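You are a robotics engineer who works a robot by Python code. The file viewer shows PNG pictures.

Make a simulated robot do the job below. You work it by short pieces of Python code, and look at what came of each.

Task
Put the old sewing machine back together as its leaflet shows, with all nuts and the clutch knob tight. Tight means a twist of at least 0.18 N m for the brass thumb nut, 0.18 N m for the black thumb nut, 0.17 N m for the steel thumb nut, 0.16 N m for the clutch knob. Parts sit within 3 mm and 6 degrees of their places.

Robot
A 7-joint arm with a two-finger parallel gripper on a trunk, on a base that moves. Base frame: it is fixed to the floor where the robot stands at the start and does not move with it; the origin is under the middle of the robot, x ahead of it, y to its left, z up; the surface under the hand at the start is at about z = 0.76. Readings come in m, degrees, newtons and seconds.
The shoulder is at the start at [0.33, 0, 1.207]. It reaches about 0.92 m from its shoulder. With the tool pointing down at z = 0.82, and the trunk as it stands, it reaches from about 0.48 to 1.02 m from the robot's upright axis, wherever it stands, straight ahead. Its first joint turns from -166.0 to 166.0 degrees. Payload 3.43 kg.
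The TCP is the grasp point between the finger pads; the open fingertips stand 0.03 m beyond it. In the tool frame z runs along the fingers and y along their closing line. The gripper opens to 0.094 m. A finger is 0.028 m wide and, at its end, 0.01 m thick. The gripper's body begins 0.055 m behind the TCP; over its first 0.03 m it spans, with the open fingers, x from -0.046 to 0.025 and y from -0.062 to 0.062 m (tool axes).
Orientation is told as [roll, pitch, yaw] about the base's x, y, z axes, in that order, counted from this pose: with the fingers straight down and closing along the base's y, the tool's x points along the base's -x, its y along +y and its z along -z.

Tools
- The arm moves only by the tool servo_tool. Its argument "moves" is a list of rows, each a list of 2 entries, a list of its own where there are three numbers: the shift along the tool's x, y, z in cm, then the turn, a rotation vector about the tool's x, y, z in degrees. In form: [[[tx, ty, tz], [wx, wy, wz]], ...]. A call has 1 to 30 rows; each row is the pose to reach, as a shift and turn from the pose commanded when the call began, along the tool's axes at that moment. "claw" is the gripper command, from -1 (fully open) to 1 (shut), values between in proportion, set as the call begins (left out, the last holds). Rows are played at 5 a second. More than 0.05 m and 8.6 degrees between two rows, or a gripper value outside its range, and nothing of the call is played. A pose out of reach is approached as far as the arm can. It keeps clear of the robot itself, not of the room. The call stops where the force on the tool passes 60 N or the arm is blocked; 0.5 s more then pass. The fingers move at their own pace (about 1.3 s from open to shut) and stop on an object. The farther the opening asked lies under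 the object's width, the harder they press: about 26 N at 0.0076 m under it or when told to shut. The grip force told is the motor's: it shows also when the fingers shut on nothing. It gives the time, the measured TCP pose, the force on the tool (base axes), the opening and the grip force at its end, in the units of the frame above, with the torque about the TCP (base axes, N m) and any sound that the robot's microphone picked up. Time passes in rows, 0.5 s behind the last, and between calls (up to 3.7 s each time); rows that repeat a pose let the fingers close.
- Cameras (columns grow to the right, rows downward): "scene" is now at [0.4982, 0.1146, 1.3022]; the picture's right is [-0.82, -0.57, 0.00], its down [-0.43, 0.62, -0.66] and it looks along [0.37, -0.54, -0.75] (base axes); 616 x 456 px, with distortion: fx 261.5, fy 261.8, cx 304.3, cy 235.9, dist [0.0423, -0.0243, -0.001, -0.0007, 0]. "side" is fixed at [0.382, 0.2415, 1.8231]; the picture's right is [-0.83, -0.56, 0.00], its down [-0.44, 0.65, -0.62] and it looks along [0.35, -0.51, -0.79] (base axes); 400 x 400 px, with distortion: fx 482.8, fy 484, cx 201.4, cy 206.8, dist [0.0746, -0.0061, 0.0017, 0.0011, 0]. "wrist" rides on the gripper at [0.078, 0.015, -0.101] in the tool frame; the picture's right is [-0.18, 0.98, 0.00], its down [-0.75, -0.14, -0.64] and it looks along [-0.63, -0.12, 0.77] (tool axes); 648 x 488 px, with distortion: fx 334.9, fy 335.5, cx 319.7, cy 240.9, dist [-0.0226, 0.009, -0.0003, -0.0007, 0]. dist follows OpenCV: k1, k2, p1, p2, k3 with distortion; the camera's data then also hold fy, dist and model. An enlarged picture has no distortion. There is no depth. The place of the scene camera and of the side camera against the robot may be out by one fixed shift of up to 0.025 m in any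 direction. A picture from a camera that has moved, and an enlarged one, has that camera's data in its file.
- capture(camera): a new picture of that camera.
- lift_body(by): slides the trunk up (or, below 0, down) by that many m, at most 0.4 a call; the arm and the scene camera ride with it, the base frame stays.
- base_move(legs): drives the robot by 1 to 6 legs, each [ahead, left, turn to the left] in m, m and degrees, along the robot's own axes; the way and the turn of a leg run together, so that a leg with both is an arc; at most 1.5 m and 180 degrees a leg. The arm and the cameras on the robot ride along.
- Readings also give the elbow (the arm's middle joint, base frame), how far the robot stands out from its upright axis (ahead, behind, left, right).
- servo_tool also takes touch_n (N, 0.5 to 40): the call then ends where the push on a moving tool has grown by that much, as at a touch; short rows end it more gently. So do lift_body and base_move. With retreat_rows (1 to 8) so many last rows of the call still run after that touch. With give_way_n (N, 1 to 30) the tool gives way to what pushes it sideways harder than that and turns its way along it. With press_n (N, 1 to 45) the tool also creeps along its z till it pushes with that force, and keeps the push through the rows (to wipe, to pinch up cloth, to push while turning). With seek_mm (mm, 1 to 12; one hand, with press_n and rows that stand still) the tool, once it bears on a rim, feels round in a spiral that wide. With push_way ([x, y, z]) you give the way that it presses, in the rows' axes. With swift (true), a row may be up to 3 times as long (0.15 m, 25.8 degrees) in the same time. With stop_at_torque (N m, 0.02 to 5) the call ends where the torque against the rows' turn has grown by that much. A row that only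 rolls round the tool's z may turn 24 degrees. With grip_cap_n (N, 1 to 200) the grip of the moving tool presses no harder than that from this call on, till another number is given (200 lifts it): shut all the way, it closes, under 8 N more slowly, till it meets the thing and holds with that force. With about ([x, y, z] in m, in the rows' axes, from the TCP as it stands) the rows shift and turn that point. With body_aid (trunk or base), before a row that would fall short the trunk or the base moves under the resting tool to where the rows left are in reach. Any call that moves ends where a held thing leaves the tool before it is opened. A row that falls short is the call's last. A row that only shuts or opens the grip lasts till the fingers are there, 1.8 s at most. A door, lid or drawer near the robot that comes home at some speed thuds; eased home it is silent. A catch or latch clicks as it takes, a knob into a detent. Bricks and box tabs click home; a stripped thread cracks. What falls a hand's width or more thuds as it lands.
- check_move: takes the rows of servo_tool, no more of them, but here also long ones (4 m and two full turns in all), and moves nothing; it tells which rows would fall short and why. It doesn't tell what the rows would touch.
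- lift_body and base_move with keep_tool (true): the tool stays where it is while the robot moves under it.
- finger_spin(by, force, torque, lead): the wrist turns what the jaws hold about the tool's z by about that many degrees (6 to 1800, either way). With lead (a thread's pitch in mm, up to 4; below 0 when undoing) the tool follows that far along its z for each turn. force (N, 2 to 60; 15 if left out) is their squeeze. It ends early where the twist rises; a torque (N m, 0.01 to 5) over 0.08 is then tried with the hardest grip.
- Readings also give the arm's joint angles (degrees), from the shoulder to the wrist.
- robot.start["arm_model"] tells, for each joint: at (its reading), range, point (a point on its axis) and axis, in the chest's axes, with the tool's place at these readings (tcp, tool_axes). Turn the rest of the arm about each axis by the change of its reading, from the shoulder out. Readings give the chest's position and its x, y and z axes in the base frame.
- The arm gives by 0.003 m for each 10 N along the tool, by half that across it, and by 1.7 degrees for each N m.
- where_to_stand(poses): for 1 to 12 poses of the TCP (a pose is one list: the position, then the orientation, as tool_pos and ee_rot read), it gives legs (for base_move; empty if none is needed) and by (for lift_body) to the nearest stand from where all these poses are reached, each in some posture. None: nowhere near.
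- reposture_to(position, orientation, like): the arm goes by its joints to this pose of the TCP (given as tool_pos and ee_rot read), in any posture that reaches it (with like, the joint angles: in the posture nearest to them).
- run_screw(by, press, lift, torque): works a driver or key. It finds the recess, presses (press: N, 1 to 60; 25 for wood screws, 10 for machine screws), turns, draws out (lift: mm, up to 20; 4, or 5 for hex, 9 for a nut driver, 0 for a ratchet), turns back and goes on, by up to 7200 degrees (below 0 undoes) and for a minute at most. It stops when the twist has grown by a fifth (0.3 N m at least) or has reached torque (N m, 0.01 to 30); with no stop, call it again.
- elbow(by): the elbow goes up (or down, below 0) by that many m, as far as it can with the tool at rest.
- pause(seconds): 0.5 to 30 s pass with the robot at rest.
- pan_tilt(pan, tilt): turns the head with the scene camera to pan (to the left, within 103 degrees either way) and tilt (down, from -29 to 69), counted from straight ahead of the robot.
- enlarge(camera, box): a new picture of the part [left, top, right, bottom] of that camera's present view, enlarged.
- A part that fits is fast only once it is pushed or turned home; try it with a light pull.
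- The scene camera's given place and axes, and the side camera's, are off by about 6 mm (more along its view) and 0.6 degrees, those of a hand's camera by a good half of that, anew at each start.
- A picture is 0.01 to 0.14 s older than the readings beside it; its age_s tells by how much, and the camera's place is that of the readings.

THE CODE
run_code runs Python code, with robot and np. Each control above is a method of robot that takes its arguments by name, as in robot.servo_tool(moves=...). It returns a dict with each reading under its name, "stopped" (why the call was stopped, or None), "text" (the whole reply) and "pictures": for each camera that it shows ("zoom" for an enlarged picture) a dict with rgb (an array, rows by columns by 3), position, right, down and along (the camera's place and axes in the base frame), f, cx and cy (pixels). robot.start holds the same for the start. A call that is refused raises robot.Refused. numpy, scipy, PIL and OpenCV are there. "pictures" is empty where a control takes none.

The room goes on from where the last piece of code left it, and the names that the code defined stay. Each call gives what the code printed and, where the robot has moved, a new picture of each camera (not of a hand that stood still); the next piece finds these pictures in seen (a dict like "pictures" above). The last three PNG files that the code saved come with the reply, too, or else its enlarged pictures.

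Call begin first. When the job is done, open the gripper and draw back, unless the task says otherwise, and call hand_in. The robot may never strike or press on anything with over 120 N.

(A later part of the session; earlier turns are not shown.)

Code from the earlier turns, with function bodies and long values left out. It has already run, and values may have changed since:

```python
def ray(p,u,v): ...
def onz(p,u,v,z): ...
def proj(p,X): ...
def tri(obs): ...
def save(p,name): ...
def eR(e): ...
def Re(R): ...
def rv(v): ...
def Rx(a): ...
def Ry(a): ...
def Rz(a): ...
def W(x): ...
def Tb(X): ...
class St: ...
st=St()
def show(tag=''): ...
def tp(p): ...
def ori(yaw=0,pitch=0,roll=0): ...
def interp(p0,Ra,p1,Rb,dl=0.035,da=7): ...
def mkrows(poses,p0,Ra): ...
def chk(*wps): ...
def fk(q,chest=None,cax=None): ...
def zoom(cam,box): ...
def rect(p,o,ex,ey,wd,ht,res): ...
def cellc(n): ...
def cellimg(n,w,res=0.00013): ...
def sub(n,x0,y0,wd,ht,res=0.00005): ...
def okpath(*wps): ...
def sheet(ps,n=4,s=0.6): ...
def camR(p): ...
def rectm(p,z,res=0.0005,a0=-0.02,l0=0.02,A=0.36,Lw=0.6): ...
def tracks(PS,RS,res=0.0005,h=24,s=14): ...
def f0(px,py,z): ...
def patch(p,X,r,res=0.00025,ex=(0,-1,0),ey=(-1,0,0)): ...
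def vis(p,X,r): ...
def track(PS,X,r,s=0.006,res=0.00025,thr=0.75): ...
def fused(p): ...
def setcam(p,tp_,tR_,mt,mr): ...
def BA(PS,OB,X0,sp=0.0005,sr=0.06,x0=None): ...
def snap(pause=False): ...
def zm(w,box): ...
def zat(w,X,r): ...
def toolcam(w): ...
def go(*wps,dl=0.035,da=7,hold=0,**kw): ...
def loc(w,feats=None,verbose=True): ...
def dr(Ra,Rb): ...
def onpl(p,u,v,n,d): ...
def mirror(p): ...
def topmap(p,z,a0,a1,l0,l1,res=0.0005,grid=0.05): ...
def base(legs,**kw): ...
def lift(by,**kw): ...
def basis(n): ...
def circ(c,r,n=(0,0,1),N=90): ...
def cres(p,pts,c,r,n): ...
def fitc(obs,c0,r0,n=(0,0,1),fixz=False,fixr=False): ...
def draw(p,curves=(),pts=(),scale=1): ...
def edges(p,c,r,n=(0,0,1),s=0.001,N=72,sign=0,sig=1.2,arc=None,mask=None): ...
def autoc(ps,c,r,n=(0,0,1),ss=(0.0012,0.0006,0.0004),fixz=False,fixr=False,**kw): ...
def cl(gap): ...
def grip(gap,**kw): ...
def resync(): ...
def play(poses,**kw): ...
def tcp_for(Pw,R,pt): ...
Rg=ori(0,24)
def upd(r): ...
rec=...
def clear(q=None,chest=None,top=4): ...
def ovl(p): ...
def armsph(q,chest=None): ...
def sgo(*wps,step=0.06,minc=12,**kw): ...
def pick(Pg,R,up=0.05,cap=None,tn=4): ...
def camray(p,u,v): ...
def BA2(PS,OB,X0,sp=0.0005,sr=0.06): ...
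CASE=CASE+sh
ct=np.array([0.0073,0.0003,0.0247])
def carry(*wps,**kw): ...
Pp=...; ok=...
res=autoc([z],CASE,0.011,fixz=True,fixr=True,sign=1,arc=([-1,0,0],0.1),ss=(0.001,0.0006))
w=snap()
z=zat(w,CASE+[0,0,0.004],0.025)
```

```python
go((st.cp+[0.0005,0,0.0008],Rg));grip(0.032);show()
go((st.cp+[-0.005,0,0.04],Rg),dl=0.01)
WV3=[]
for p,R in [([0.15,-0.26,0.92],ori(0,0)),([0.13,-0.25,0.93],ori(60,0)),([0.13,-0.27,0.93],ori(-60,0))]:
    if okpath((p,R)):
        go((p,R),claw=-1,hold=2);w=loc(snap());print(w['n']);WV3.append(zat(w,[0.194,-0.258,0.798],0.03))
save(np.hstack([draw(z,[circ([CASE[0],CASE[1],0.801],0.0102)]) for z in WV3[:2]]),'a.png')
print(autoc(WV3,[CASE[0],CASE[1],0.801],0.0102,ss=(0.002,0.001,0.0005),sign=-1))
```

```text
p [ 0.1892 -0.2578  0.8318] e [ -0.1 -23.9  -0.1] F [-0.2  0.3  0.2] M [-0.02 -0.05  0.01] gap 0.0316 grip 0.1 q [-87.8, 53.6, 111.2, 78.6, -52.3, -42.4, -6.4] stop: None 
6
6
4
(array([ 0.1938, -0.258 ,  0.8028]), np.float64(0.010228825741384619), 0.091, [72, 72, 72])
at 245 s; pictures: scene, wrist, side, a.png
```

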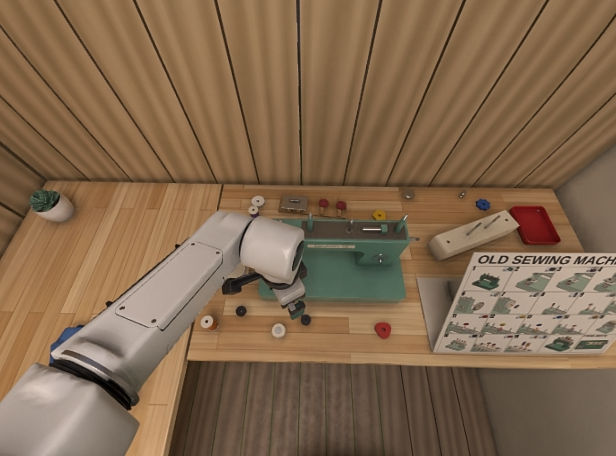

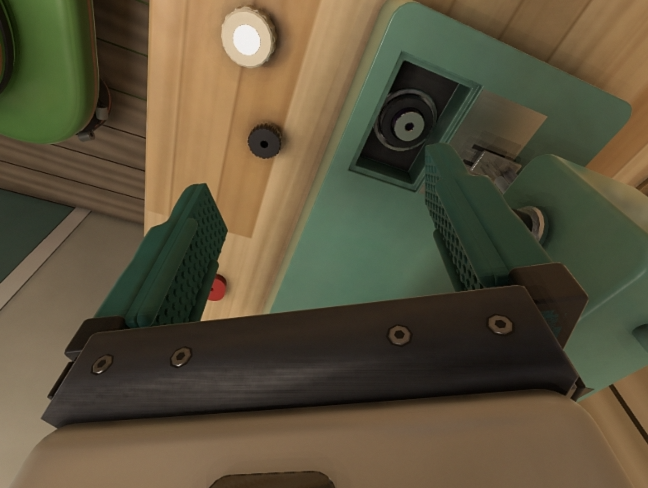

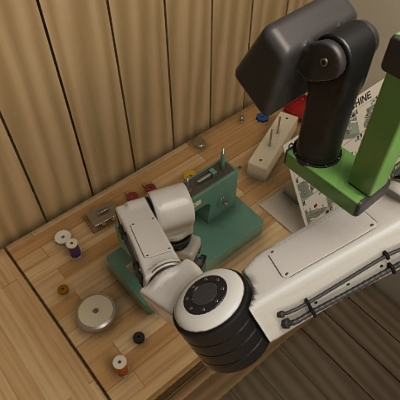

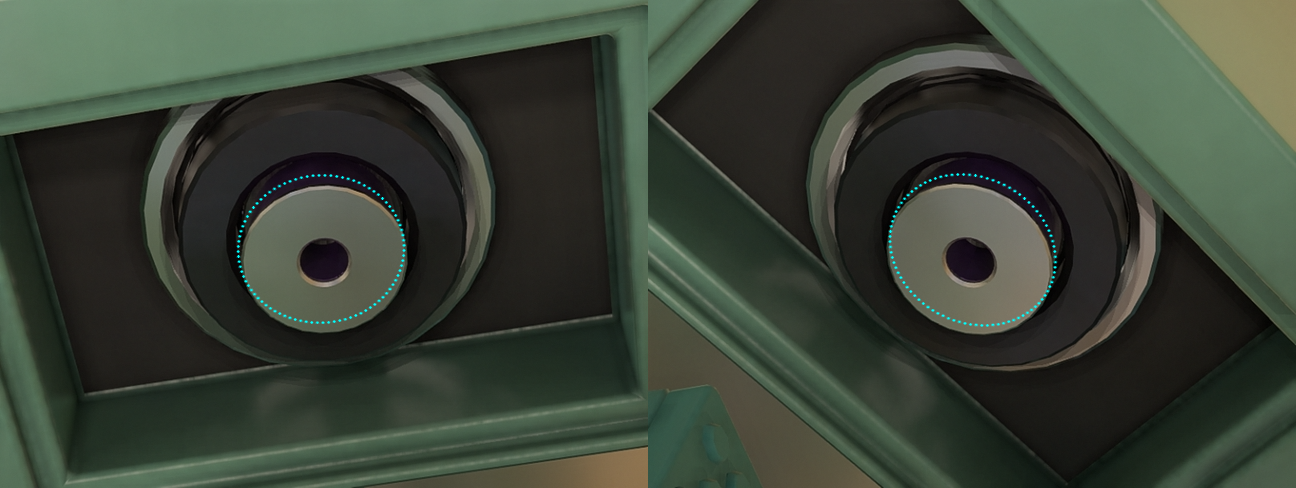

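```python
R28=ori(0,28);Pq=tcp_for([0.1938,-0.258,0.8028],R28,[0.0135,0,0.03])
go(([0.13,-0.26,0.92],ori(0,10)),claw=1);go((Pq+[0,0,0.03],R28));go((Pq+[0,0,0.006],R28))
go((Pq+[0,0,-0.005],R28),dl=0.001,touch_n=3);print(((st.fp-Pq)*1e3).round(1));show()
go((st.cp+[0,0,-0.002],R28),dl=0.001,hold=2);print(((st.fp-Pq)*1e3).round(1));show()
go((Pq+[-0.01,0,0.04],R28),([0.12,-0.26,0.95],ori(0,5)),claw=-1)
ok=carry(([0.13,-0.27,1.10],ori(0,0)),([0.22,-0.3,1.10],ori(0,0)))
base([[0.14,0,0]],keep_tool=True)
PV=[]
for p,R in [([0.40,-0.28,1.09],ori(0,0)),([0.43,-0.27,0.96],ori(0,8)),([0.42,-0.22,0.96],ori(-50,8)),([0.42,-0.33,0.96],ori(50,8))]:
    if not sgo((p,R)): break
    w=snap();PV.append([zat(w,X,r) for X,r in (([0.465,-0.28,0.78],0.055),([0.46,-0.375,0.78],0.025),([0.455,-0.43,0.78],0.025))]);show()
save(np.vstack([np.hstack([b[0]['rgb'] for b in PV[:2]]),np.hstack([b[0]['rgb'] for b in PV[2:4]])]),'a.png')
```

```text
STOPPED stopped in row 9: the force on the tool changed by as much a
[ 0.2  0.4 -0.5]
 p [ 0.1915 -0.2584  0.8354] e [  0.1 -27.7  -0.1] F [-0.1 -0.4  1.2] M [-0.01  0.01 -0.03] gap 0.0 grip 19.7 q [-90.8, 51.4, 110.3, 80.1, -49.5, -40.3, -5.3] stop: stopped in row 9: the force on the tool changed by as much as was asked; the commanded pose now lies on the row's line, as far along as the tool got 
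[ 0.1 -0.1  0.3]
 p [ 0.1917 -0.2581  0.8358] e [  0.  -28.3   0.2] F [-1.5 -1.2  3.3] M [-0.01  0.02  0.  ] gap 0.0 grip 20.1 q [-91.1, 51.3, 110.4, 80.0, -49.7, -39.6, -4.8] stop: None 
[(('body', 'posts'), 130), (('flange', 'posts'), 161), (('body', 'arm'), 193), (('cam', 'posts'), 205)]
chest [-0.086  -0.4873  1.4056] [0.1385, -0.2599, -14.4] None
[(('fore', 'wall'), 90), (('wrist', 'wall'), 91), (('body', 'wall'), 106), (('flange', 'wall'), 111)]
 p [ 0.4    -0.2814  1.0905] e [0.  0.2 0.1] F [-0.3 -0.5  0.4] M [-0.02 -0.01 -0.05] gap 0.0939 grip 0.0 q [-66.4, 77.0, 91.4, 81.2, -77.4, -86.8, -15.0] stop: None 
[(('cam', 'posts'), 35), (('cam', 'arm'), 81), (('body', 'wall'), 87), (('wrist', 'wall'), 98)]
 p [ 0.43   -0.2729  0.9627] e [ 0.2 -8.2  0. ] F [-0.2 -1.1  0.1] M [-0.04  0.02 -0.01] gap 0.0939 grip 0.1 q [-64.6, 65.5, 94.7, 70.0, -66.6, -69.7, -8.6] stop: None 
[(('body', 'posts'), 80), (('body', 'wall'), 86), (('body', 'arm'), 88), (('flange', 'wall'), 101)]
 p [ 0.4195 -0.2192  0.9602] e [  0.1  -8.1 -50.2] F [-0.2  0.5  0.2] M [-0.01 -0.01  0.01] gap 0.0939 grip 0.0 q [-66.1, 66.7, 94.8, 59.1, -78.8, -69.6, 56.3] stop: None 
[(('cam', 'posts'), 47), (('body', 'posts'), 78), (('fore', 'wall'), 81), (('cam', 'arm'), 82)]
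 p [ 0.4194 -0.3311  0.9593] e [-0.1 -8.  50.1] F [ 0.2 -0.4  0.7] M [ 0.    0.   -0.01] gap 0.0939 grip 0.0 q [-60.4, 62.3, 92.3, 77.5, -55.7, -79.3, -70.2] stop: None
at 276 s; pictures: scene, wrist, side, a.png
```

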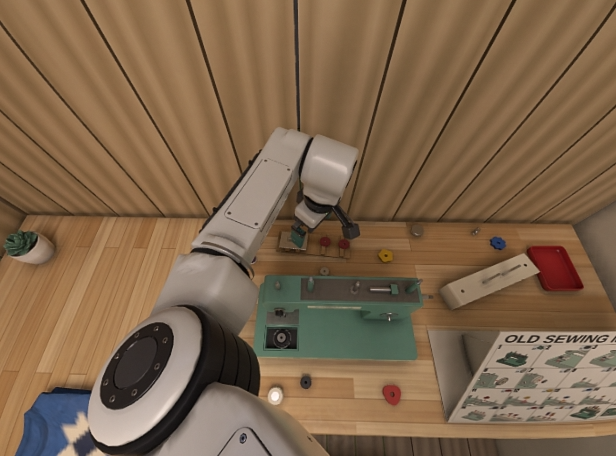

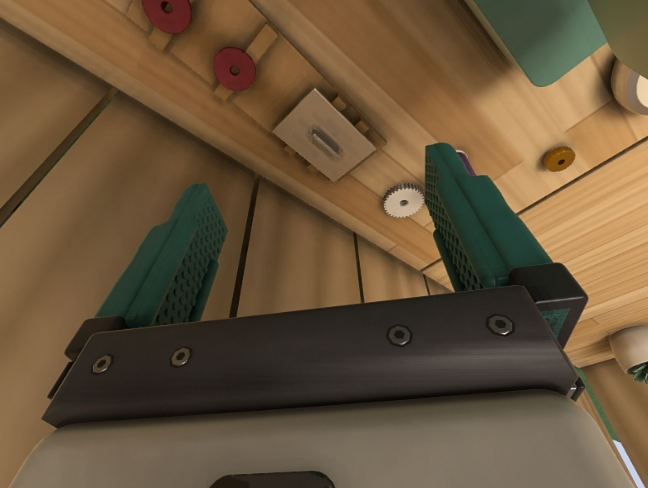

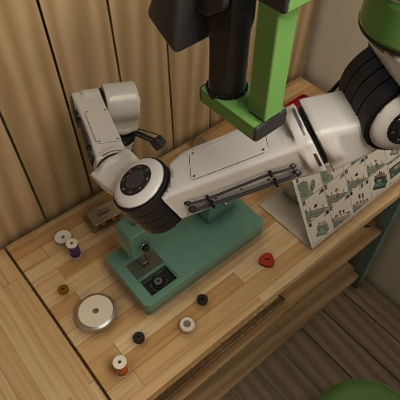

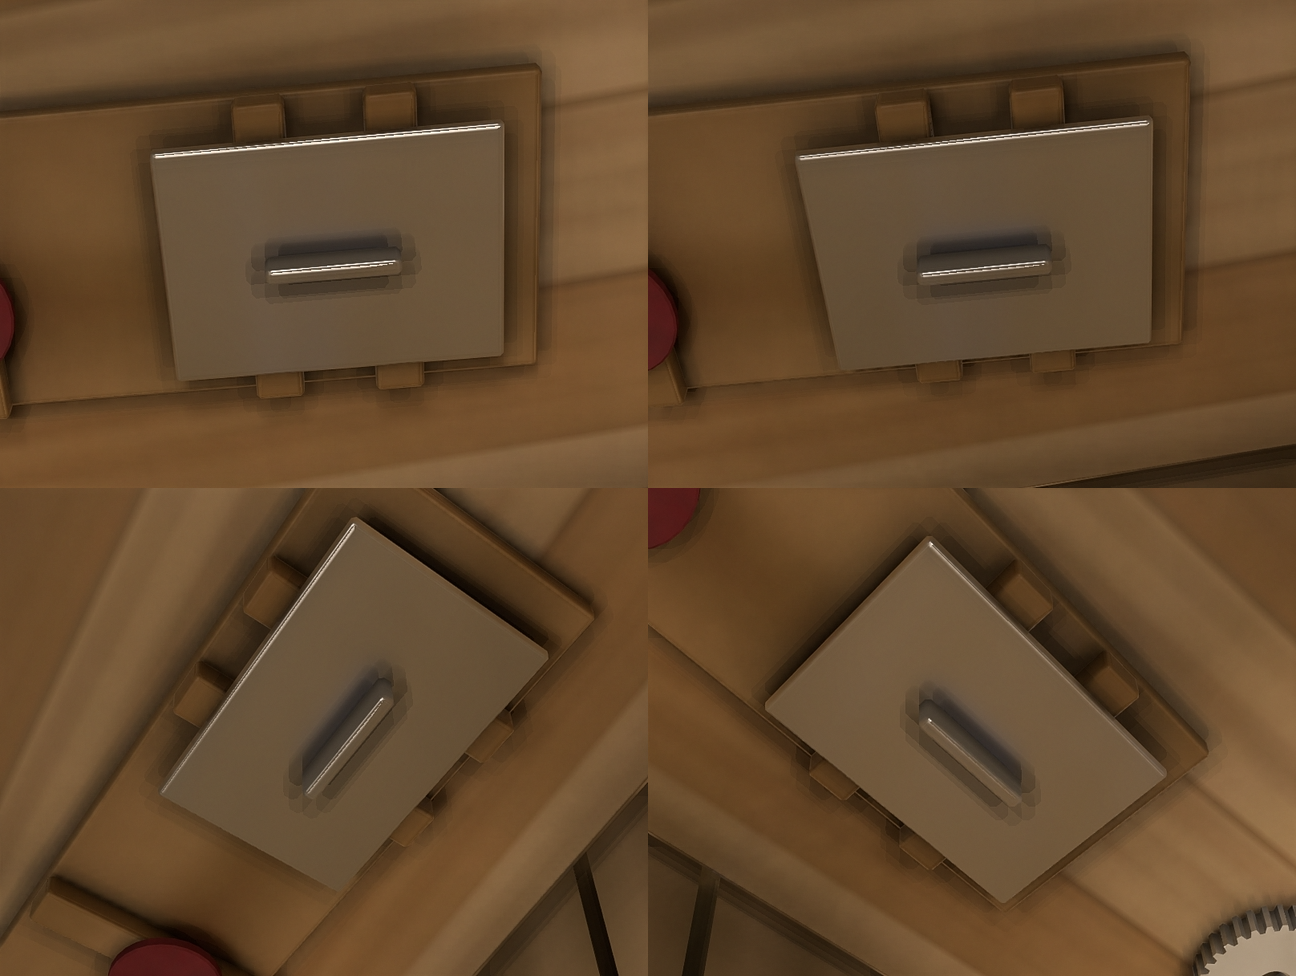

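```python
V=[b[0] for b in PV]
cFR=tri([(V[0],151,156),(V[1],795-648,157),(V[2],160,793-488),(V[3],931-648,540-488)])
cFL=tri([(V[0],504,125),(V[1],1152-648,120),(V[2],354,521-488),(V[3],1167-648,774-488)])
cBL=tri([(V[0],503,355),(V[1],1150-648,343),(V[2],547,658-488),(V[3],1005-648,903-488)])
cBR=tri([(V[0],176,381),(V[1],840-648,371),(V[2],338,892-488),(V[3],765-648,709-488)])
rR=tri([(V[0],268,277),(V[1],920-648,279),(V[2],307,797-488),(V[3],924-648,722-488)])
rL=tri([(V[0],400,267),(V[1],1051-648,268),(V[2],390,698-488),(V[3],1018-648,803-488)])
for c in(cFR,cFL,cBL,cBR,rR,rL): print(c)
Cn=np.array([c[0] for c in(cFR,cFL,cBL,cBR)]);PC=Cn.mean(0);d=(Cn[1]-Cn[0]+Cn[2]-Cn[3])/2;d2=(Cn[3]-Cn[0]+Cn[2]-Cn[1])/2
print(PC,np.linalg.norm(d),np.linalg.norm(d2),np.degrees(np.arctan2(-d[0],d[1])),np.degrees(np.arctan2(d2[1],d2[0])))
```

```text
(array([ 0.4383, -0.315 ,  0.7777]), [0.8, 0.5, 0.7, 1.1])
(array([ 0.446 , -0.2355,  0.7776]), [0.8, 0.1, 0.3, 0.9])
(array([ 0.4991, -0.2408,  0.7786]), [0.7, 0.3, 0.4, 1.0])
(array([ 0.4918, -0.3205,  0.7781]), [1.0, 0.3, 0.6, 0.9])
(array([ 0.4671, -0.2932,  0.7871]), [0.6, 0.1, 0.3, 0.6])
(array([ 0.4706, -0.2624,  0.7863]), [0.9, 0.3, 0.6, 1.0])
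[ 0.4688 -0.278   0.778 ] 0.07997622846711155 0.053576977213752874 -5.381770563392853 -5.77622206092923
at 276 s; pictures: none, as the robot has not moved
```

```python
PYAW=-5.55;Rp=ori(PYAW,24)
Pg=tcp_for([PC[0],PC[1],0.7818],Rp,[0.008,0,0.03]);print(Pg)
if sgo(([0.46,-0.28,0.97],ori(0,8)),([0.48,-0.28,0.95],Rp),(Pg+[0.012,0,0.06],Rp),(Pg+[0.003,0,0.03],Rp),claw=cl(0.044),minc=3,touch_n=5):
    for dz in (0.022,0.016,0.011):
        go((Pg+[0,0,dz],Rp),touch_n=4);print(((st.fp-Pg)*1e3).round(1),dr(st.fR,Rp).round(2))
    w=snap();z=zat(w,PC,0.045);show();print(clear())
    save(draw(z,[],list(Cn)+[rR[0],rL[0]],1.5),'a.png')
    s=tp(robot.capture(camera='scene')['pictures']['scene']);u,v=proj(s,[0.33,-0.27,0.88]);save(zoom('scene',[u-55,v-45,u+55,v+45]),'b.png')
```

```text
[ 0.4639 -0.2775  0.8125]
[(('cam', 'arm'), 9), (('fore', 'posts'), 31), (('cam', 'posts'), 45), (('fore', 'arm'), 50)]
[-0.5 -0.8 22. ] [ 0.18  0.02 -0.25]
[ 0.6 -0.2 16.5] [ 0.19  0.05 -0.22]
[ 0.1  0.4 11.8] [ 0.19  0.02 -0.29]
 p [ 0.4645 -0.2773  0.824 ] e [  0.2 -23.9  -5.9] F [ 0.4  0.4 -0.1] M [ 0.02 -0.   -0.03] gap 0.0441 grip 0.0 q [-59.6, 50.7, 92.1, 48.2, -65.4, -40.1, 13.4] stop: None 
[(('cam', 'arm'), 7), (('fore', 'posts'), 22), (('fore', 'arm'), 33), (('wrist', 'arm'), 38)]
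at 290 s; pictures: scene, wrist, side, a.png, b.png
```

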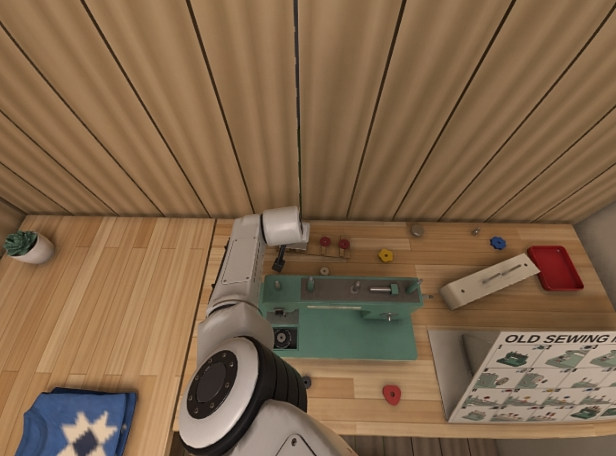

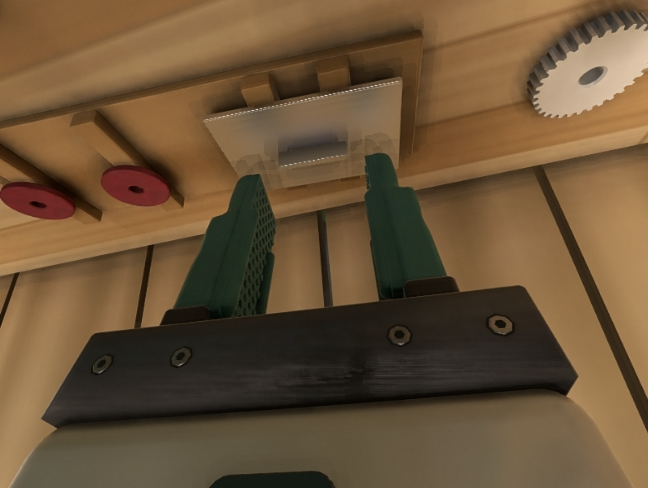

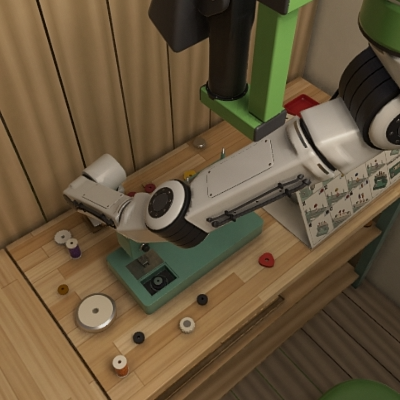

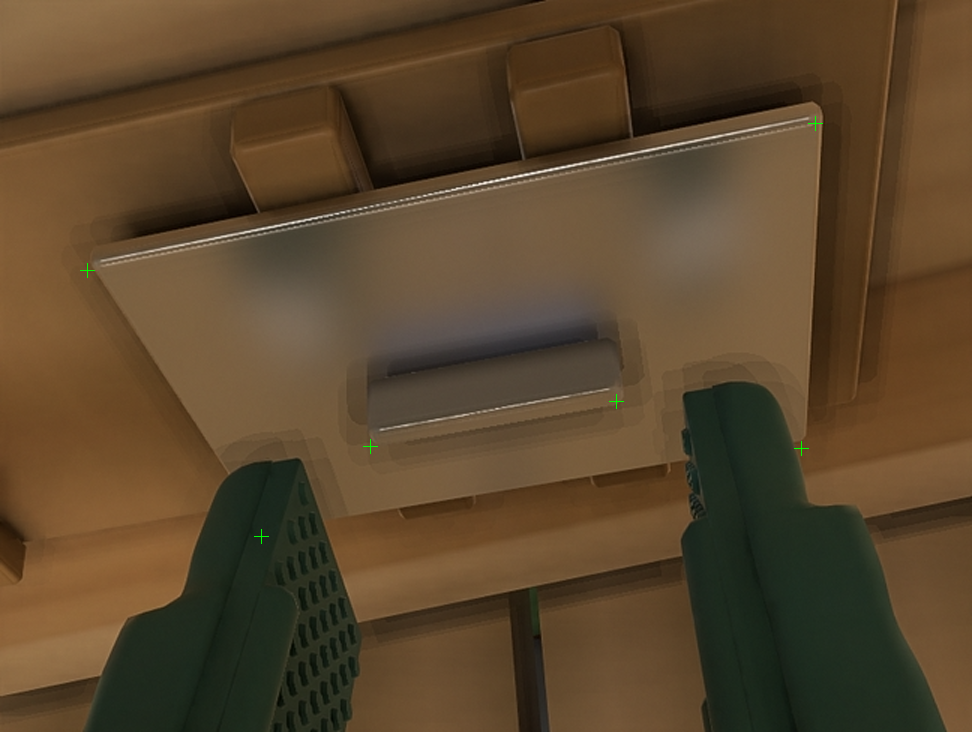

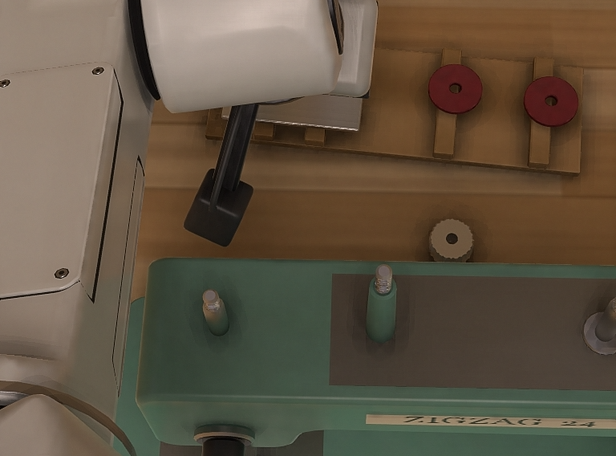

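```python
go((Pg+[0,0,-0.004],Rp),dl=0.001,touch_n=2);print(((st.fp-Pg)*1e3).round(1));zt=st.fp[2]
go((st.cp+[0,0,0.0008],Rp));print(((st.fp-Pg)*1e3).round(1))
grip(None);show();gp,gR=st.fp.copy(),st.fR.copy()
go((st.cp+[0.006,0,0.04],None),dl=0.01);show()
w=snap();z=toolcam(zat(w,PC+st.fp-gp,0.045))
Ct=[gR.T@(c-gp) for c in Cn];nt=gR.T@np.array([0,0,1.])
save(draw(z,[],Ct,1.5),'a.png')
```

```text
STOPPED stopped in row 16: the force on the tool changed by as much 
[-0.2  0.1 -2.2]
[-0.   0.1 -1.7]
 p [ 0.4633 -0.2774  0.811 ] e [ -0.1 -23.9  -5.5] F [0.2 0.1 0.4] M [0.   0.02 0.02] gap 0.0314 grip 26.4 q [-58.0, 49.3, 90.4, 44.3, -66.8, -38.7, 16.6] stop: None 
 p [ 0.4688 -0.2789  0.8513] e [ -0.2 -24.   -5.4] F [-1.3  0.3 -1.1] M [ 0.01 -0.02  0.  ] gap 0.0314 grip 26.1 q [-61.2, 52.4, 91.4, 53.1, -63.4, -43.8, 9.8] stop: None
at 296 s; pictures: scene, wrist, side, a.png
```

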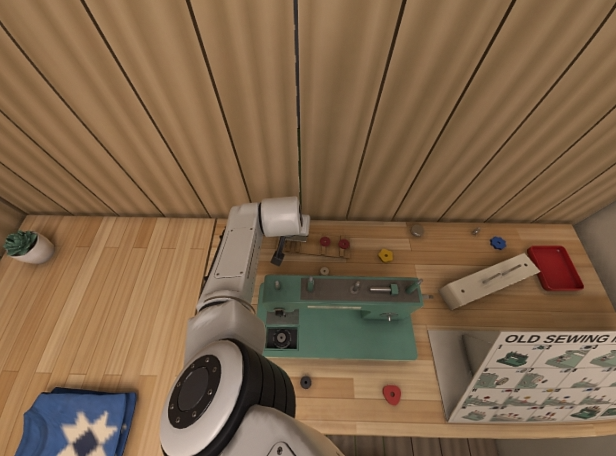

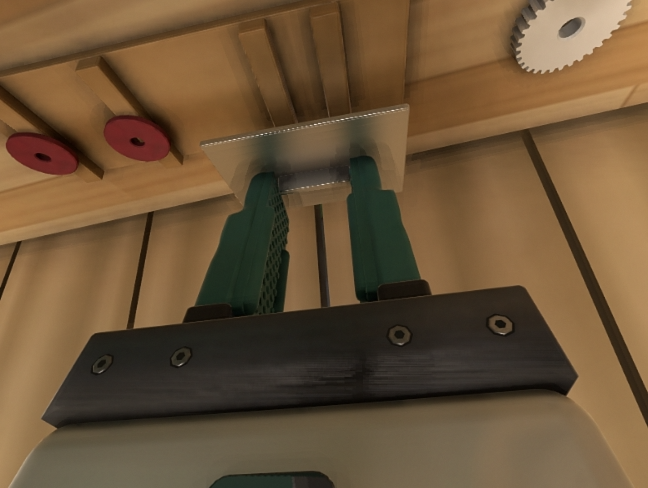

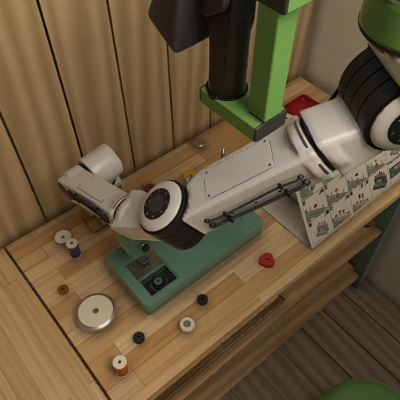

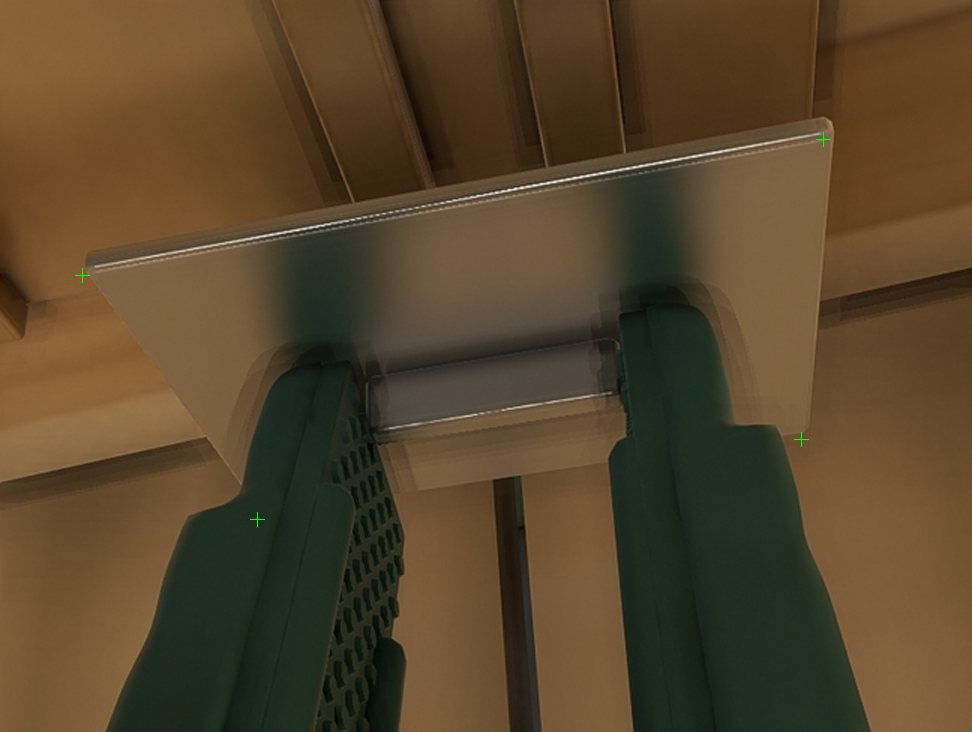

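```python
dd=nt@(gR.T@(np.array([PC[0],PC[1],0.7770])-gp))
a1,a2,a3=[onpl(z,u/1.5,v/1.5,nt,dd) for u,v in((87,268),(833,130),(808,430))]
print(a1,a2,a3,np.linalg.norm(a2-a1),np.linalg.norm(a3-a2))
ey_=(a2-a1)/np.linalg.norm(a2-a1);ex_=np.cross(ey_,nt);ex_/=np.linalg.norm(ex_)
ct=(a1+a3)/2;print(ct,ex_,ey_,np.degrees(np.arccos((a3-a2)@ex_/np.linalg.norm(a3-a2))))
Pt=np.stack([ex_,np.cross(nt,ex_),nt],1)   # plate axes in the tool frame
MY=-0.4
Rq=Rz(MY)@Pt.T;print(Re(Rq))
REC=np.array([0.1937,-0.2582,0.8098]);Pp=tcp_for(REC,Rq,ct);print(Pp)
ok=carry(([0.48,-0.28,0.95],Rp),([0.45,-0.28,1.11],ori(0,15)),([0.25,-0.28,1.11],ori(0,10)),minc=3);show()
if ok:
    base([[-0.14,0,0]],keep_tool=True)
    ok=carry(([0.13,-0.27,1.08],ori(0,10)),([0.13,-0.258,0.90],Rq),([0.15,-0.258,0.862],Rq),(Pp+[0,0,0.022],Rq));show()
if ok:
    for dz in (0.016,0.012,0.009):
        go((Pp+[0,0,dz],Rq),touch_n=4);print(((st.fp-Pp)*1e3).round(1),dr(st.fR,Rq).round(2))
    w=snap();z=zat(w,REC,0.048)
    def box(c,ha,hl,R=np.eye(3),n=25):
        t=np.linspace(-1,1,n);o=np.ones(n)
        return np.array(c)+np.vstack([np.stack([ha*u,hl*v,0*o],1) for u,v in((t,o),(t,-o),(o,t),(-o,t))])@R.T
    save(draw(z,[box(REC,0.028,0.041,Rz(MY)),box(st.fp+st.fR@ct,0.027,0.04,st.fR@Pt)],scale=1.8),'a.png')
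```

```text
[ 0.0334 -0.0399  0.0227] [0.0337 0.0404 0.0224] [-0.016   0.0405  0.0445] 0.08031346423494769 0.05437974727299591
[0.0087 0.0003 0.0336] [-0.9137  0.0045  0.4063] [ 0.0033  1.     -0.0035] 0.1352386872070743
[ -0.1186 -23.9745  -0.6077]
[ 0.188  -0.2583  0.8441]
[(('body', 'posts'), 145), (('flange', 'posts'), 171), (('cam', 'posts'), 198), (('body', 'arm'), 206)]
 p [ 0.2487 -0.2791  1.1118] e [ -0.  -10.2   0.1] F [-0.4 -0.6 -1. ] M [-0.01  0.02 -0.01] gap 0.0314 grip 26.0 q [-95.0, 75.7, 94.4, 117.8, -71.3, -83.4, -22.7] stop: None 
chest [-0.2235 -0.4876  1.4029] [0.0009, -0.2227, -14.4] None
[(('body', 'arm'), 35), (('body', 'posts'), 60), (('flange', 'arm'), 60), (('flange', 'posts'), 83)]
 p [ 0.1882 -0.2579  0.8648] e [ -0.2 -24.1  -0.6] F [ 0.   0.2 -0.9] M [-0.01 -0.02  0.03] gap 0.0314 grip 25.8 q [-91.8, 52.7, 107.1, 85.0, -50.9, -49.3, -4.2] stop: None 
[ 0.2  2.1 15.8] [-0.04 -0.12 -0.1 ]
[-0.8  1.4 12.7] [-0.05 -0.15 -0.08]
[0.4 0.4 9.9] [-0.09 -0.13 -0.04]
at 313 s; pictures: scene, wrist, side, a.png
```

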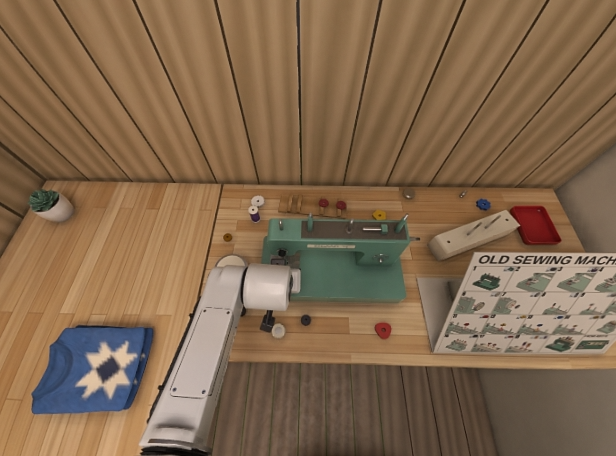

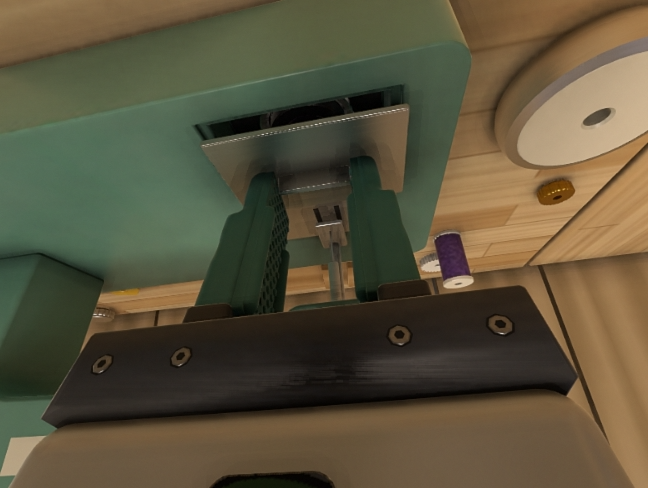

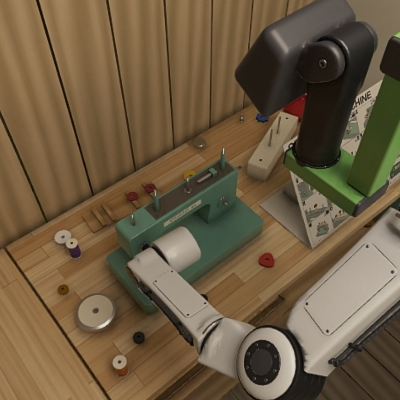

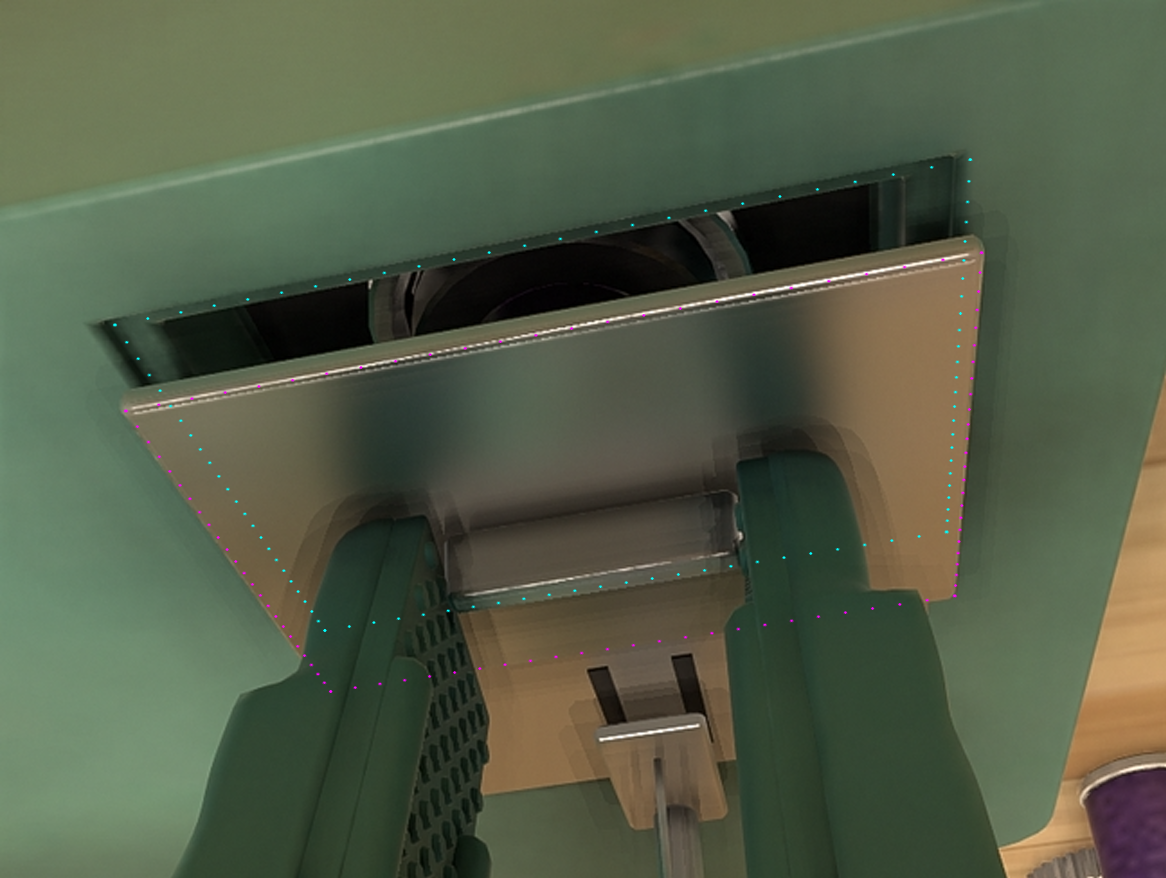

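```python
Pp2=Pp+[-0.0002,-0.0005,0]
go((Pp2+[0,0,0.005],Rq),touch_n=4);print(((st.fp-Pp)*1e3).round(1))
go((Pp2+[0,0,-0.004],Rq),dl=0.001,touch_n=4);print(((st.fp-Pp)*1e3).round(1));show()
w=snap();z=zat(w,REC,0.048)
save(draw(z,[],scale=1.8),'a.png')
```

```text
[ 0.4 -0.1  5.6]
STOPPED stopped in row 6: the force on the tool changed by as much a
[ 1.5 -0.8  3.3]
 p [ 0.1883 -0.2596  0.8466] e [ -0.2 -24.1  -0.6] F [ 0.5  0.2 -1.2] M [0.01 0.02 0.02] gap 0.0314 grip 26.1 q [-90.8, 51.7, 108.0, 82.0, -50.8, -46.9, -3.6] stop: stopped in row 6: the force on the tool changed by as much as was asked; the commanded pose now lies on the row's line, as far along as the tool got
at 315 s; pictures: scene, wrist, side, a.png
```

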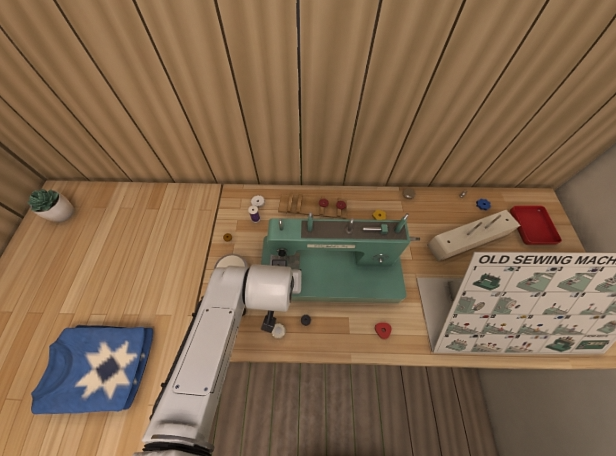

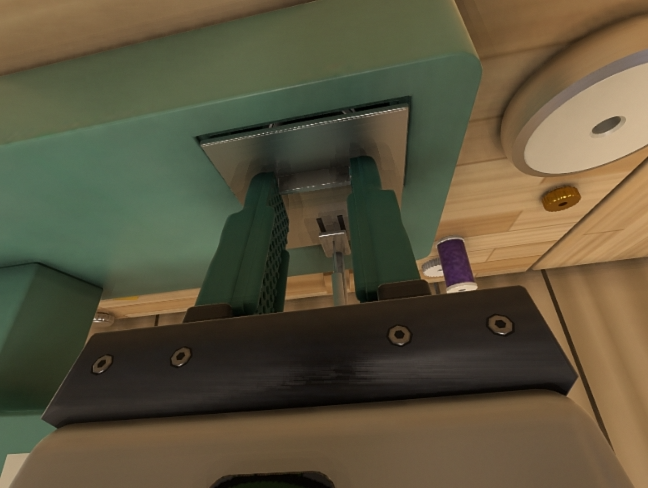

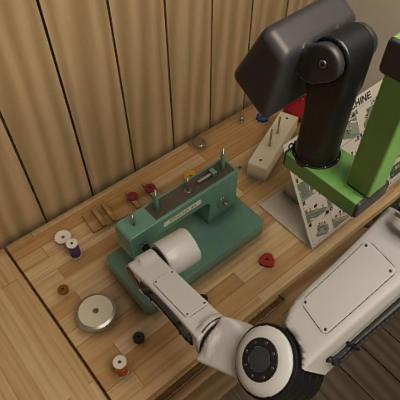

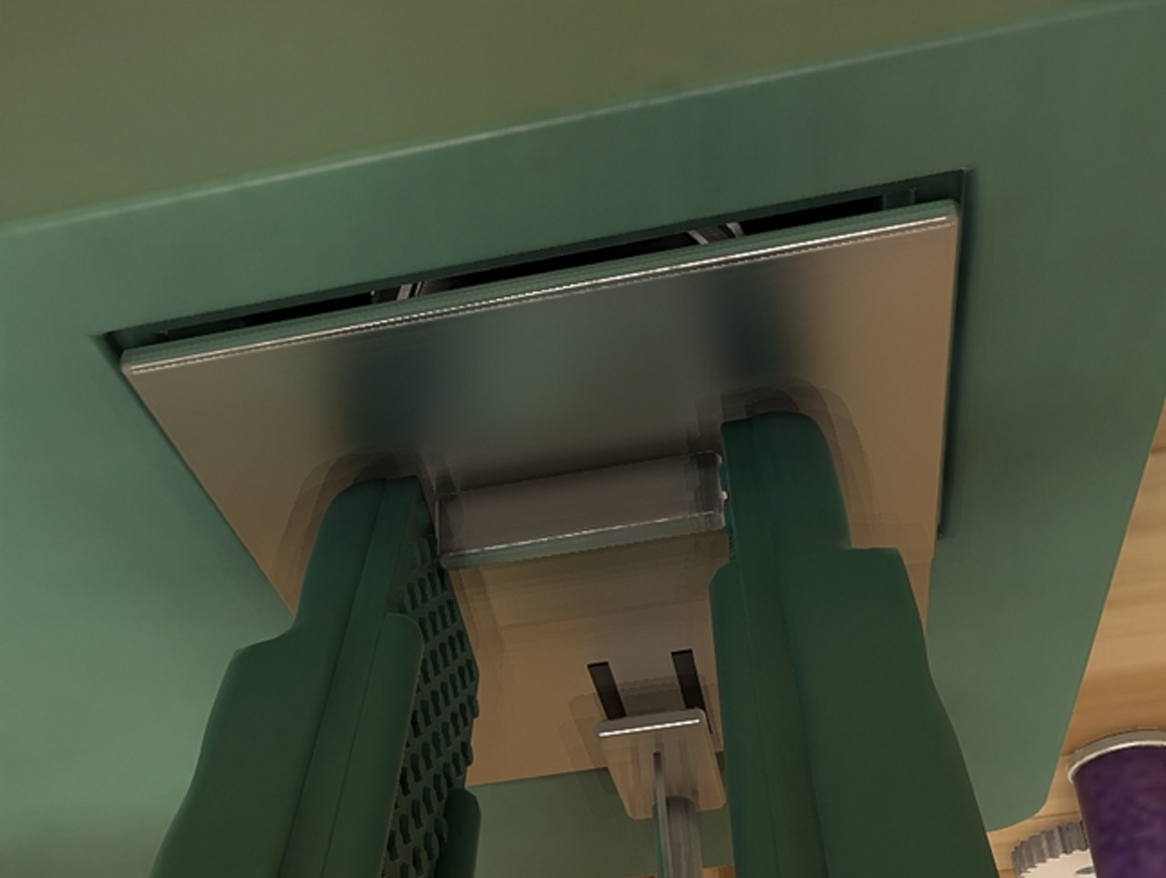

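```python
q1=onz(z,88/1.8,333/1.8,0.8098);q2=onz(z,977/1.8,166/1.8,0.8098);pc=w['fp']+w['fR']@ct
print(q1,q2,np.linalg.norm(q2-q1),pc,'recess centre est',(q1+q2)/2+[0.027+(np.linalg.norm(q2-q1)-0.08)/2,0,0])
print(st.cp-Pp)
def align(Pt_,R,tol=0.0005,n=6,axes=(0,1),**kw):
    "small moves till the measured pose is near the aim"
    for i in range(n):
        e=(st.fp-Pt_)[list(axes)]
        if np.linalg.norm(e)<tol and np.linalg.norm(st.fp-Pt_)<0.002: break
        go((Pt_+[0,0,1e-5*(i%2)],R),**kw)
    print('align',i,((st.fp-Pt_)*1e3).round(1))
Pp2=Pp+[-0.0006,-0.0004,0]
align(Pp2+[0,0,0.0045],Rq)
go((Pp2+[0,0,-0.004],Rq),dl=0.001,touch_n=4);print(((st.fp-Pp)*1e3).round(1));show()
w=snap();z=zat(w,REC,0.048)
save(draw(z,[],scale=1.8),'a.png')
```

```text
[ 0.1654 -0.3015  0.8098] [ 0.1661 -0.2169  0.8098] 0.0846446899998526 [ 0.1952 -0.2591  0.8132] recess centre est [ 0.1951 -0.2592  0.8098]
[ 0.0015 -0.0008  0.0033]
align 5 [-0.3  0.3 -1.1]
STOPPED stopped in row 5: the force on the tool changed by as much a
[0.3 1.4 2.1]
 p [ 0.1878 -0.2576  0.8454] e [  0.1 -23.8  -0.8] F [-0.3 -0.7 -0.8] M [-0.06  0.02 -0.02] gap 0.0314 grip 25.8 q [-90.9, 51.8, 108.0, 82.3, -50.4, -47.3, -3.8] stop: stopped in row 5: the force on the tool changed by as much as was asked; the commanded pose now lies on the row's line, as far along as the tool got
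at 319 s; pictures: scene, wrist, side, a.png
```

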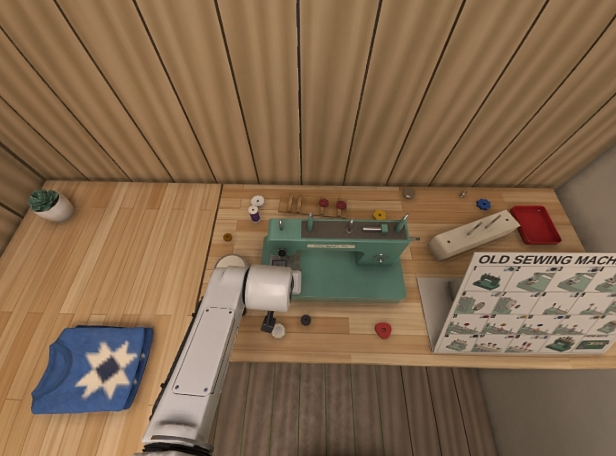

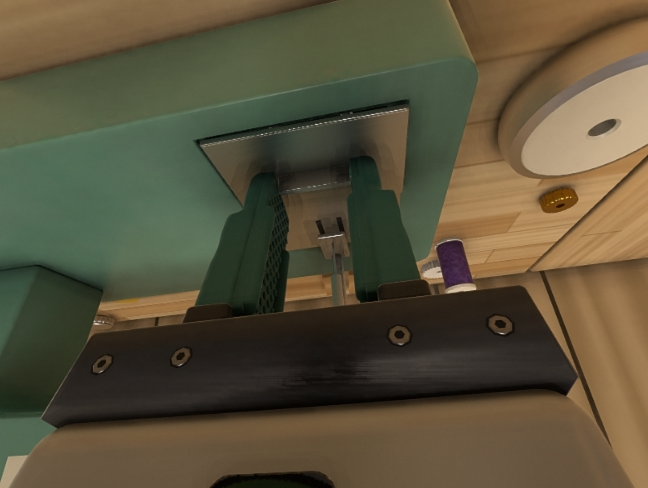

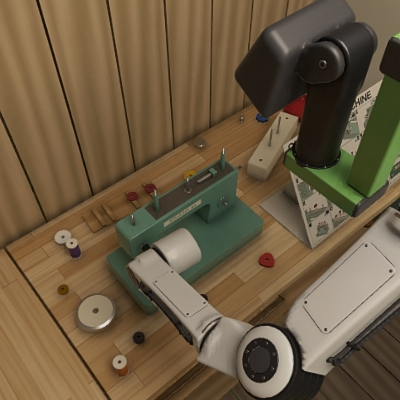

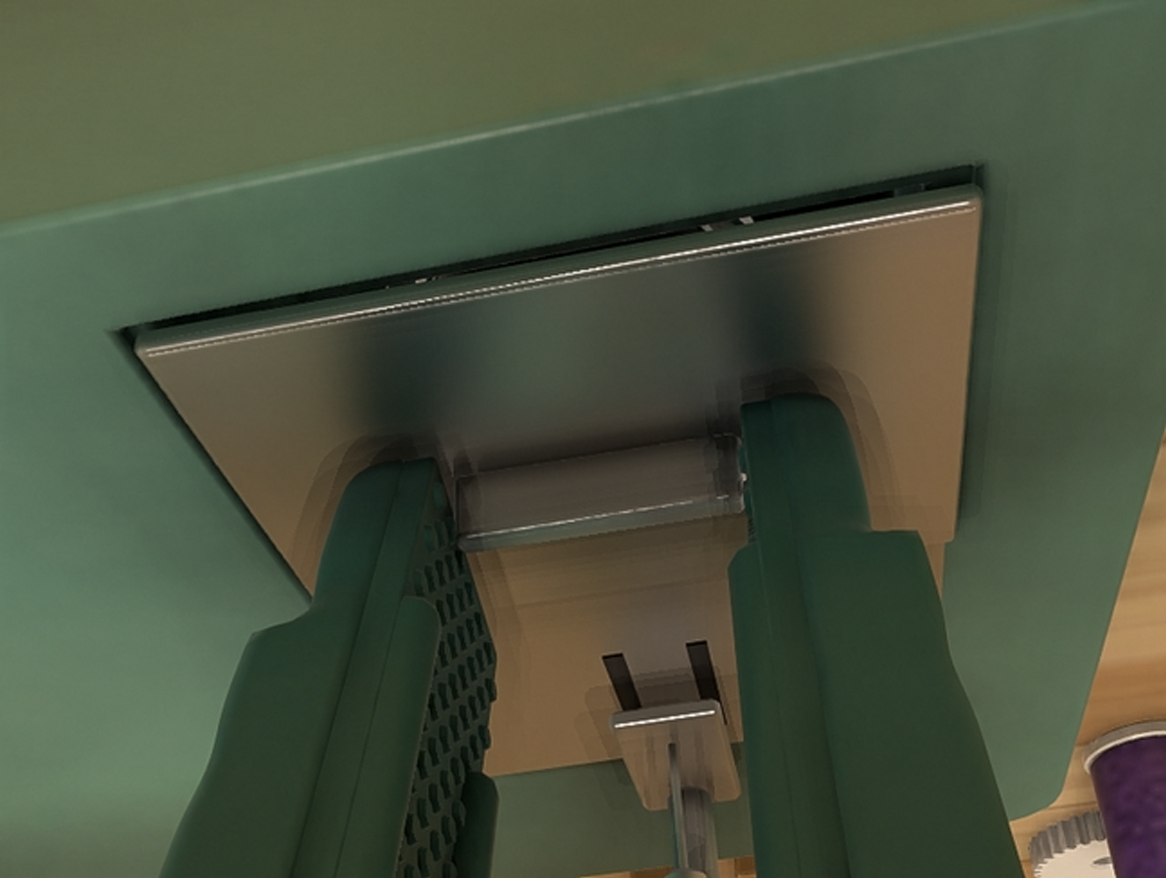

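```python
def rub(Pc,R,way=(0,0,-1),rad=0.001,turns=2,n=16,f=2,tail=3):
    "light press along way, while the tool circles round Pc"
    u,v,wy=basis(way);Pc=np.array(Pc,float);Pc=Pc+wy*((st.cp-Pc)@wy)
    ps=[(Pc+rad*np.sin(np.pi*(i+1)/(n+1))**0.5*(np.cos(2*np.pi*turns*i/n)*u+np.sin(2*np.pi*turns*i/n)*v),R) for i in range(n)]+[(Pc,R)]*tail
    k=st.k
    r=play(ps,press_n=f,push_way=(st.cR.T@wy).round(4).tolist())
    if not r['stopped']:
        st.cp=Pc+wy*((st.fp-Pc)@wy+f*0.0003);st.cR=R.copy();st.k=min(k,3)
    return r
r=rub(Pp+[0,-0.0005,0],Rq,rad=0.0008);print(((st.fp-Pp)*1e3).round(1));show();print(r['text'][-300:])
w=snap();z=zat(w,REC,0.048)
save(draw(z,[],scale=1.8),'a.png')
```

```text
[ 0.3 -1.1 -0.7]
 p [ 0.1882 -0.2598  0.8434] e [ -0.2 -23.8  -0.4] F [0.4 2.9 1.3] M [-0.01  0.01  0.02] gap 0.0314 grip 25.5 q [-91.0, 51.3, 108.0, 81.9, -50.4, -47.1, -3.7] stop: None 
 -210.0]
trunk travel left (down, up): [-0.598, 0.012]
robot x, y, heading: [0.001, -0.2228, -14.4]
stands out: [0.769, 0.45, 0.372, 0.347]
chest position: [0.3223, -0.307, 1.4028]
chest axes: [[0.9677, -0.2519, -0.0001], [0.2519, 0.9677, -0.0002], [0.0002, 0.0001, 1.0]]
head pan, tilt: [-0.1, 62.1]
at 323 s; pictures: scene, wrist, side, a.png
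```

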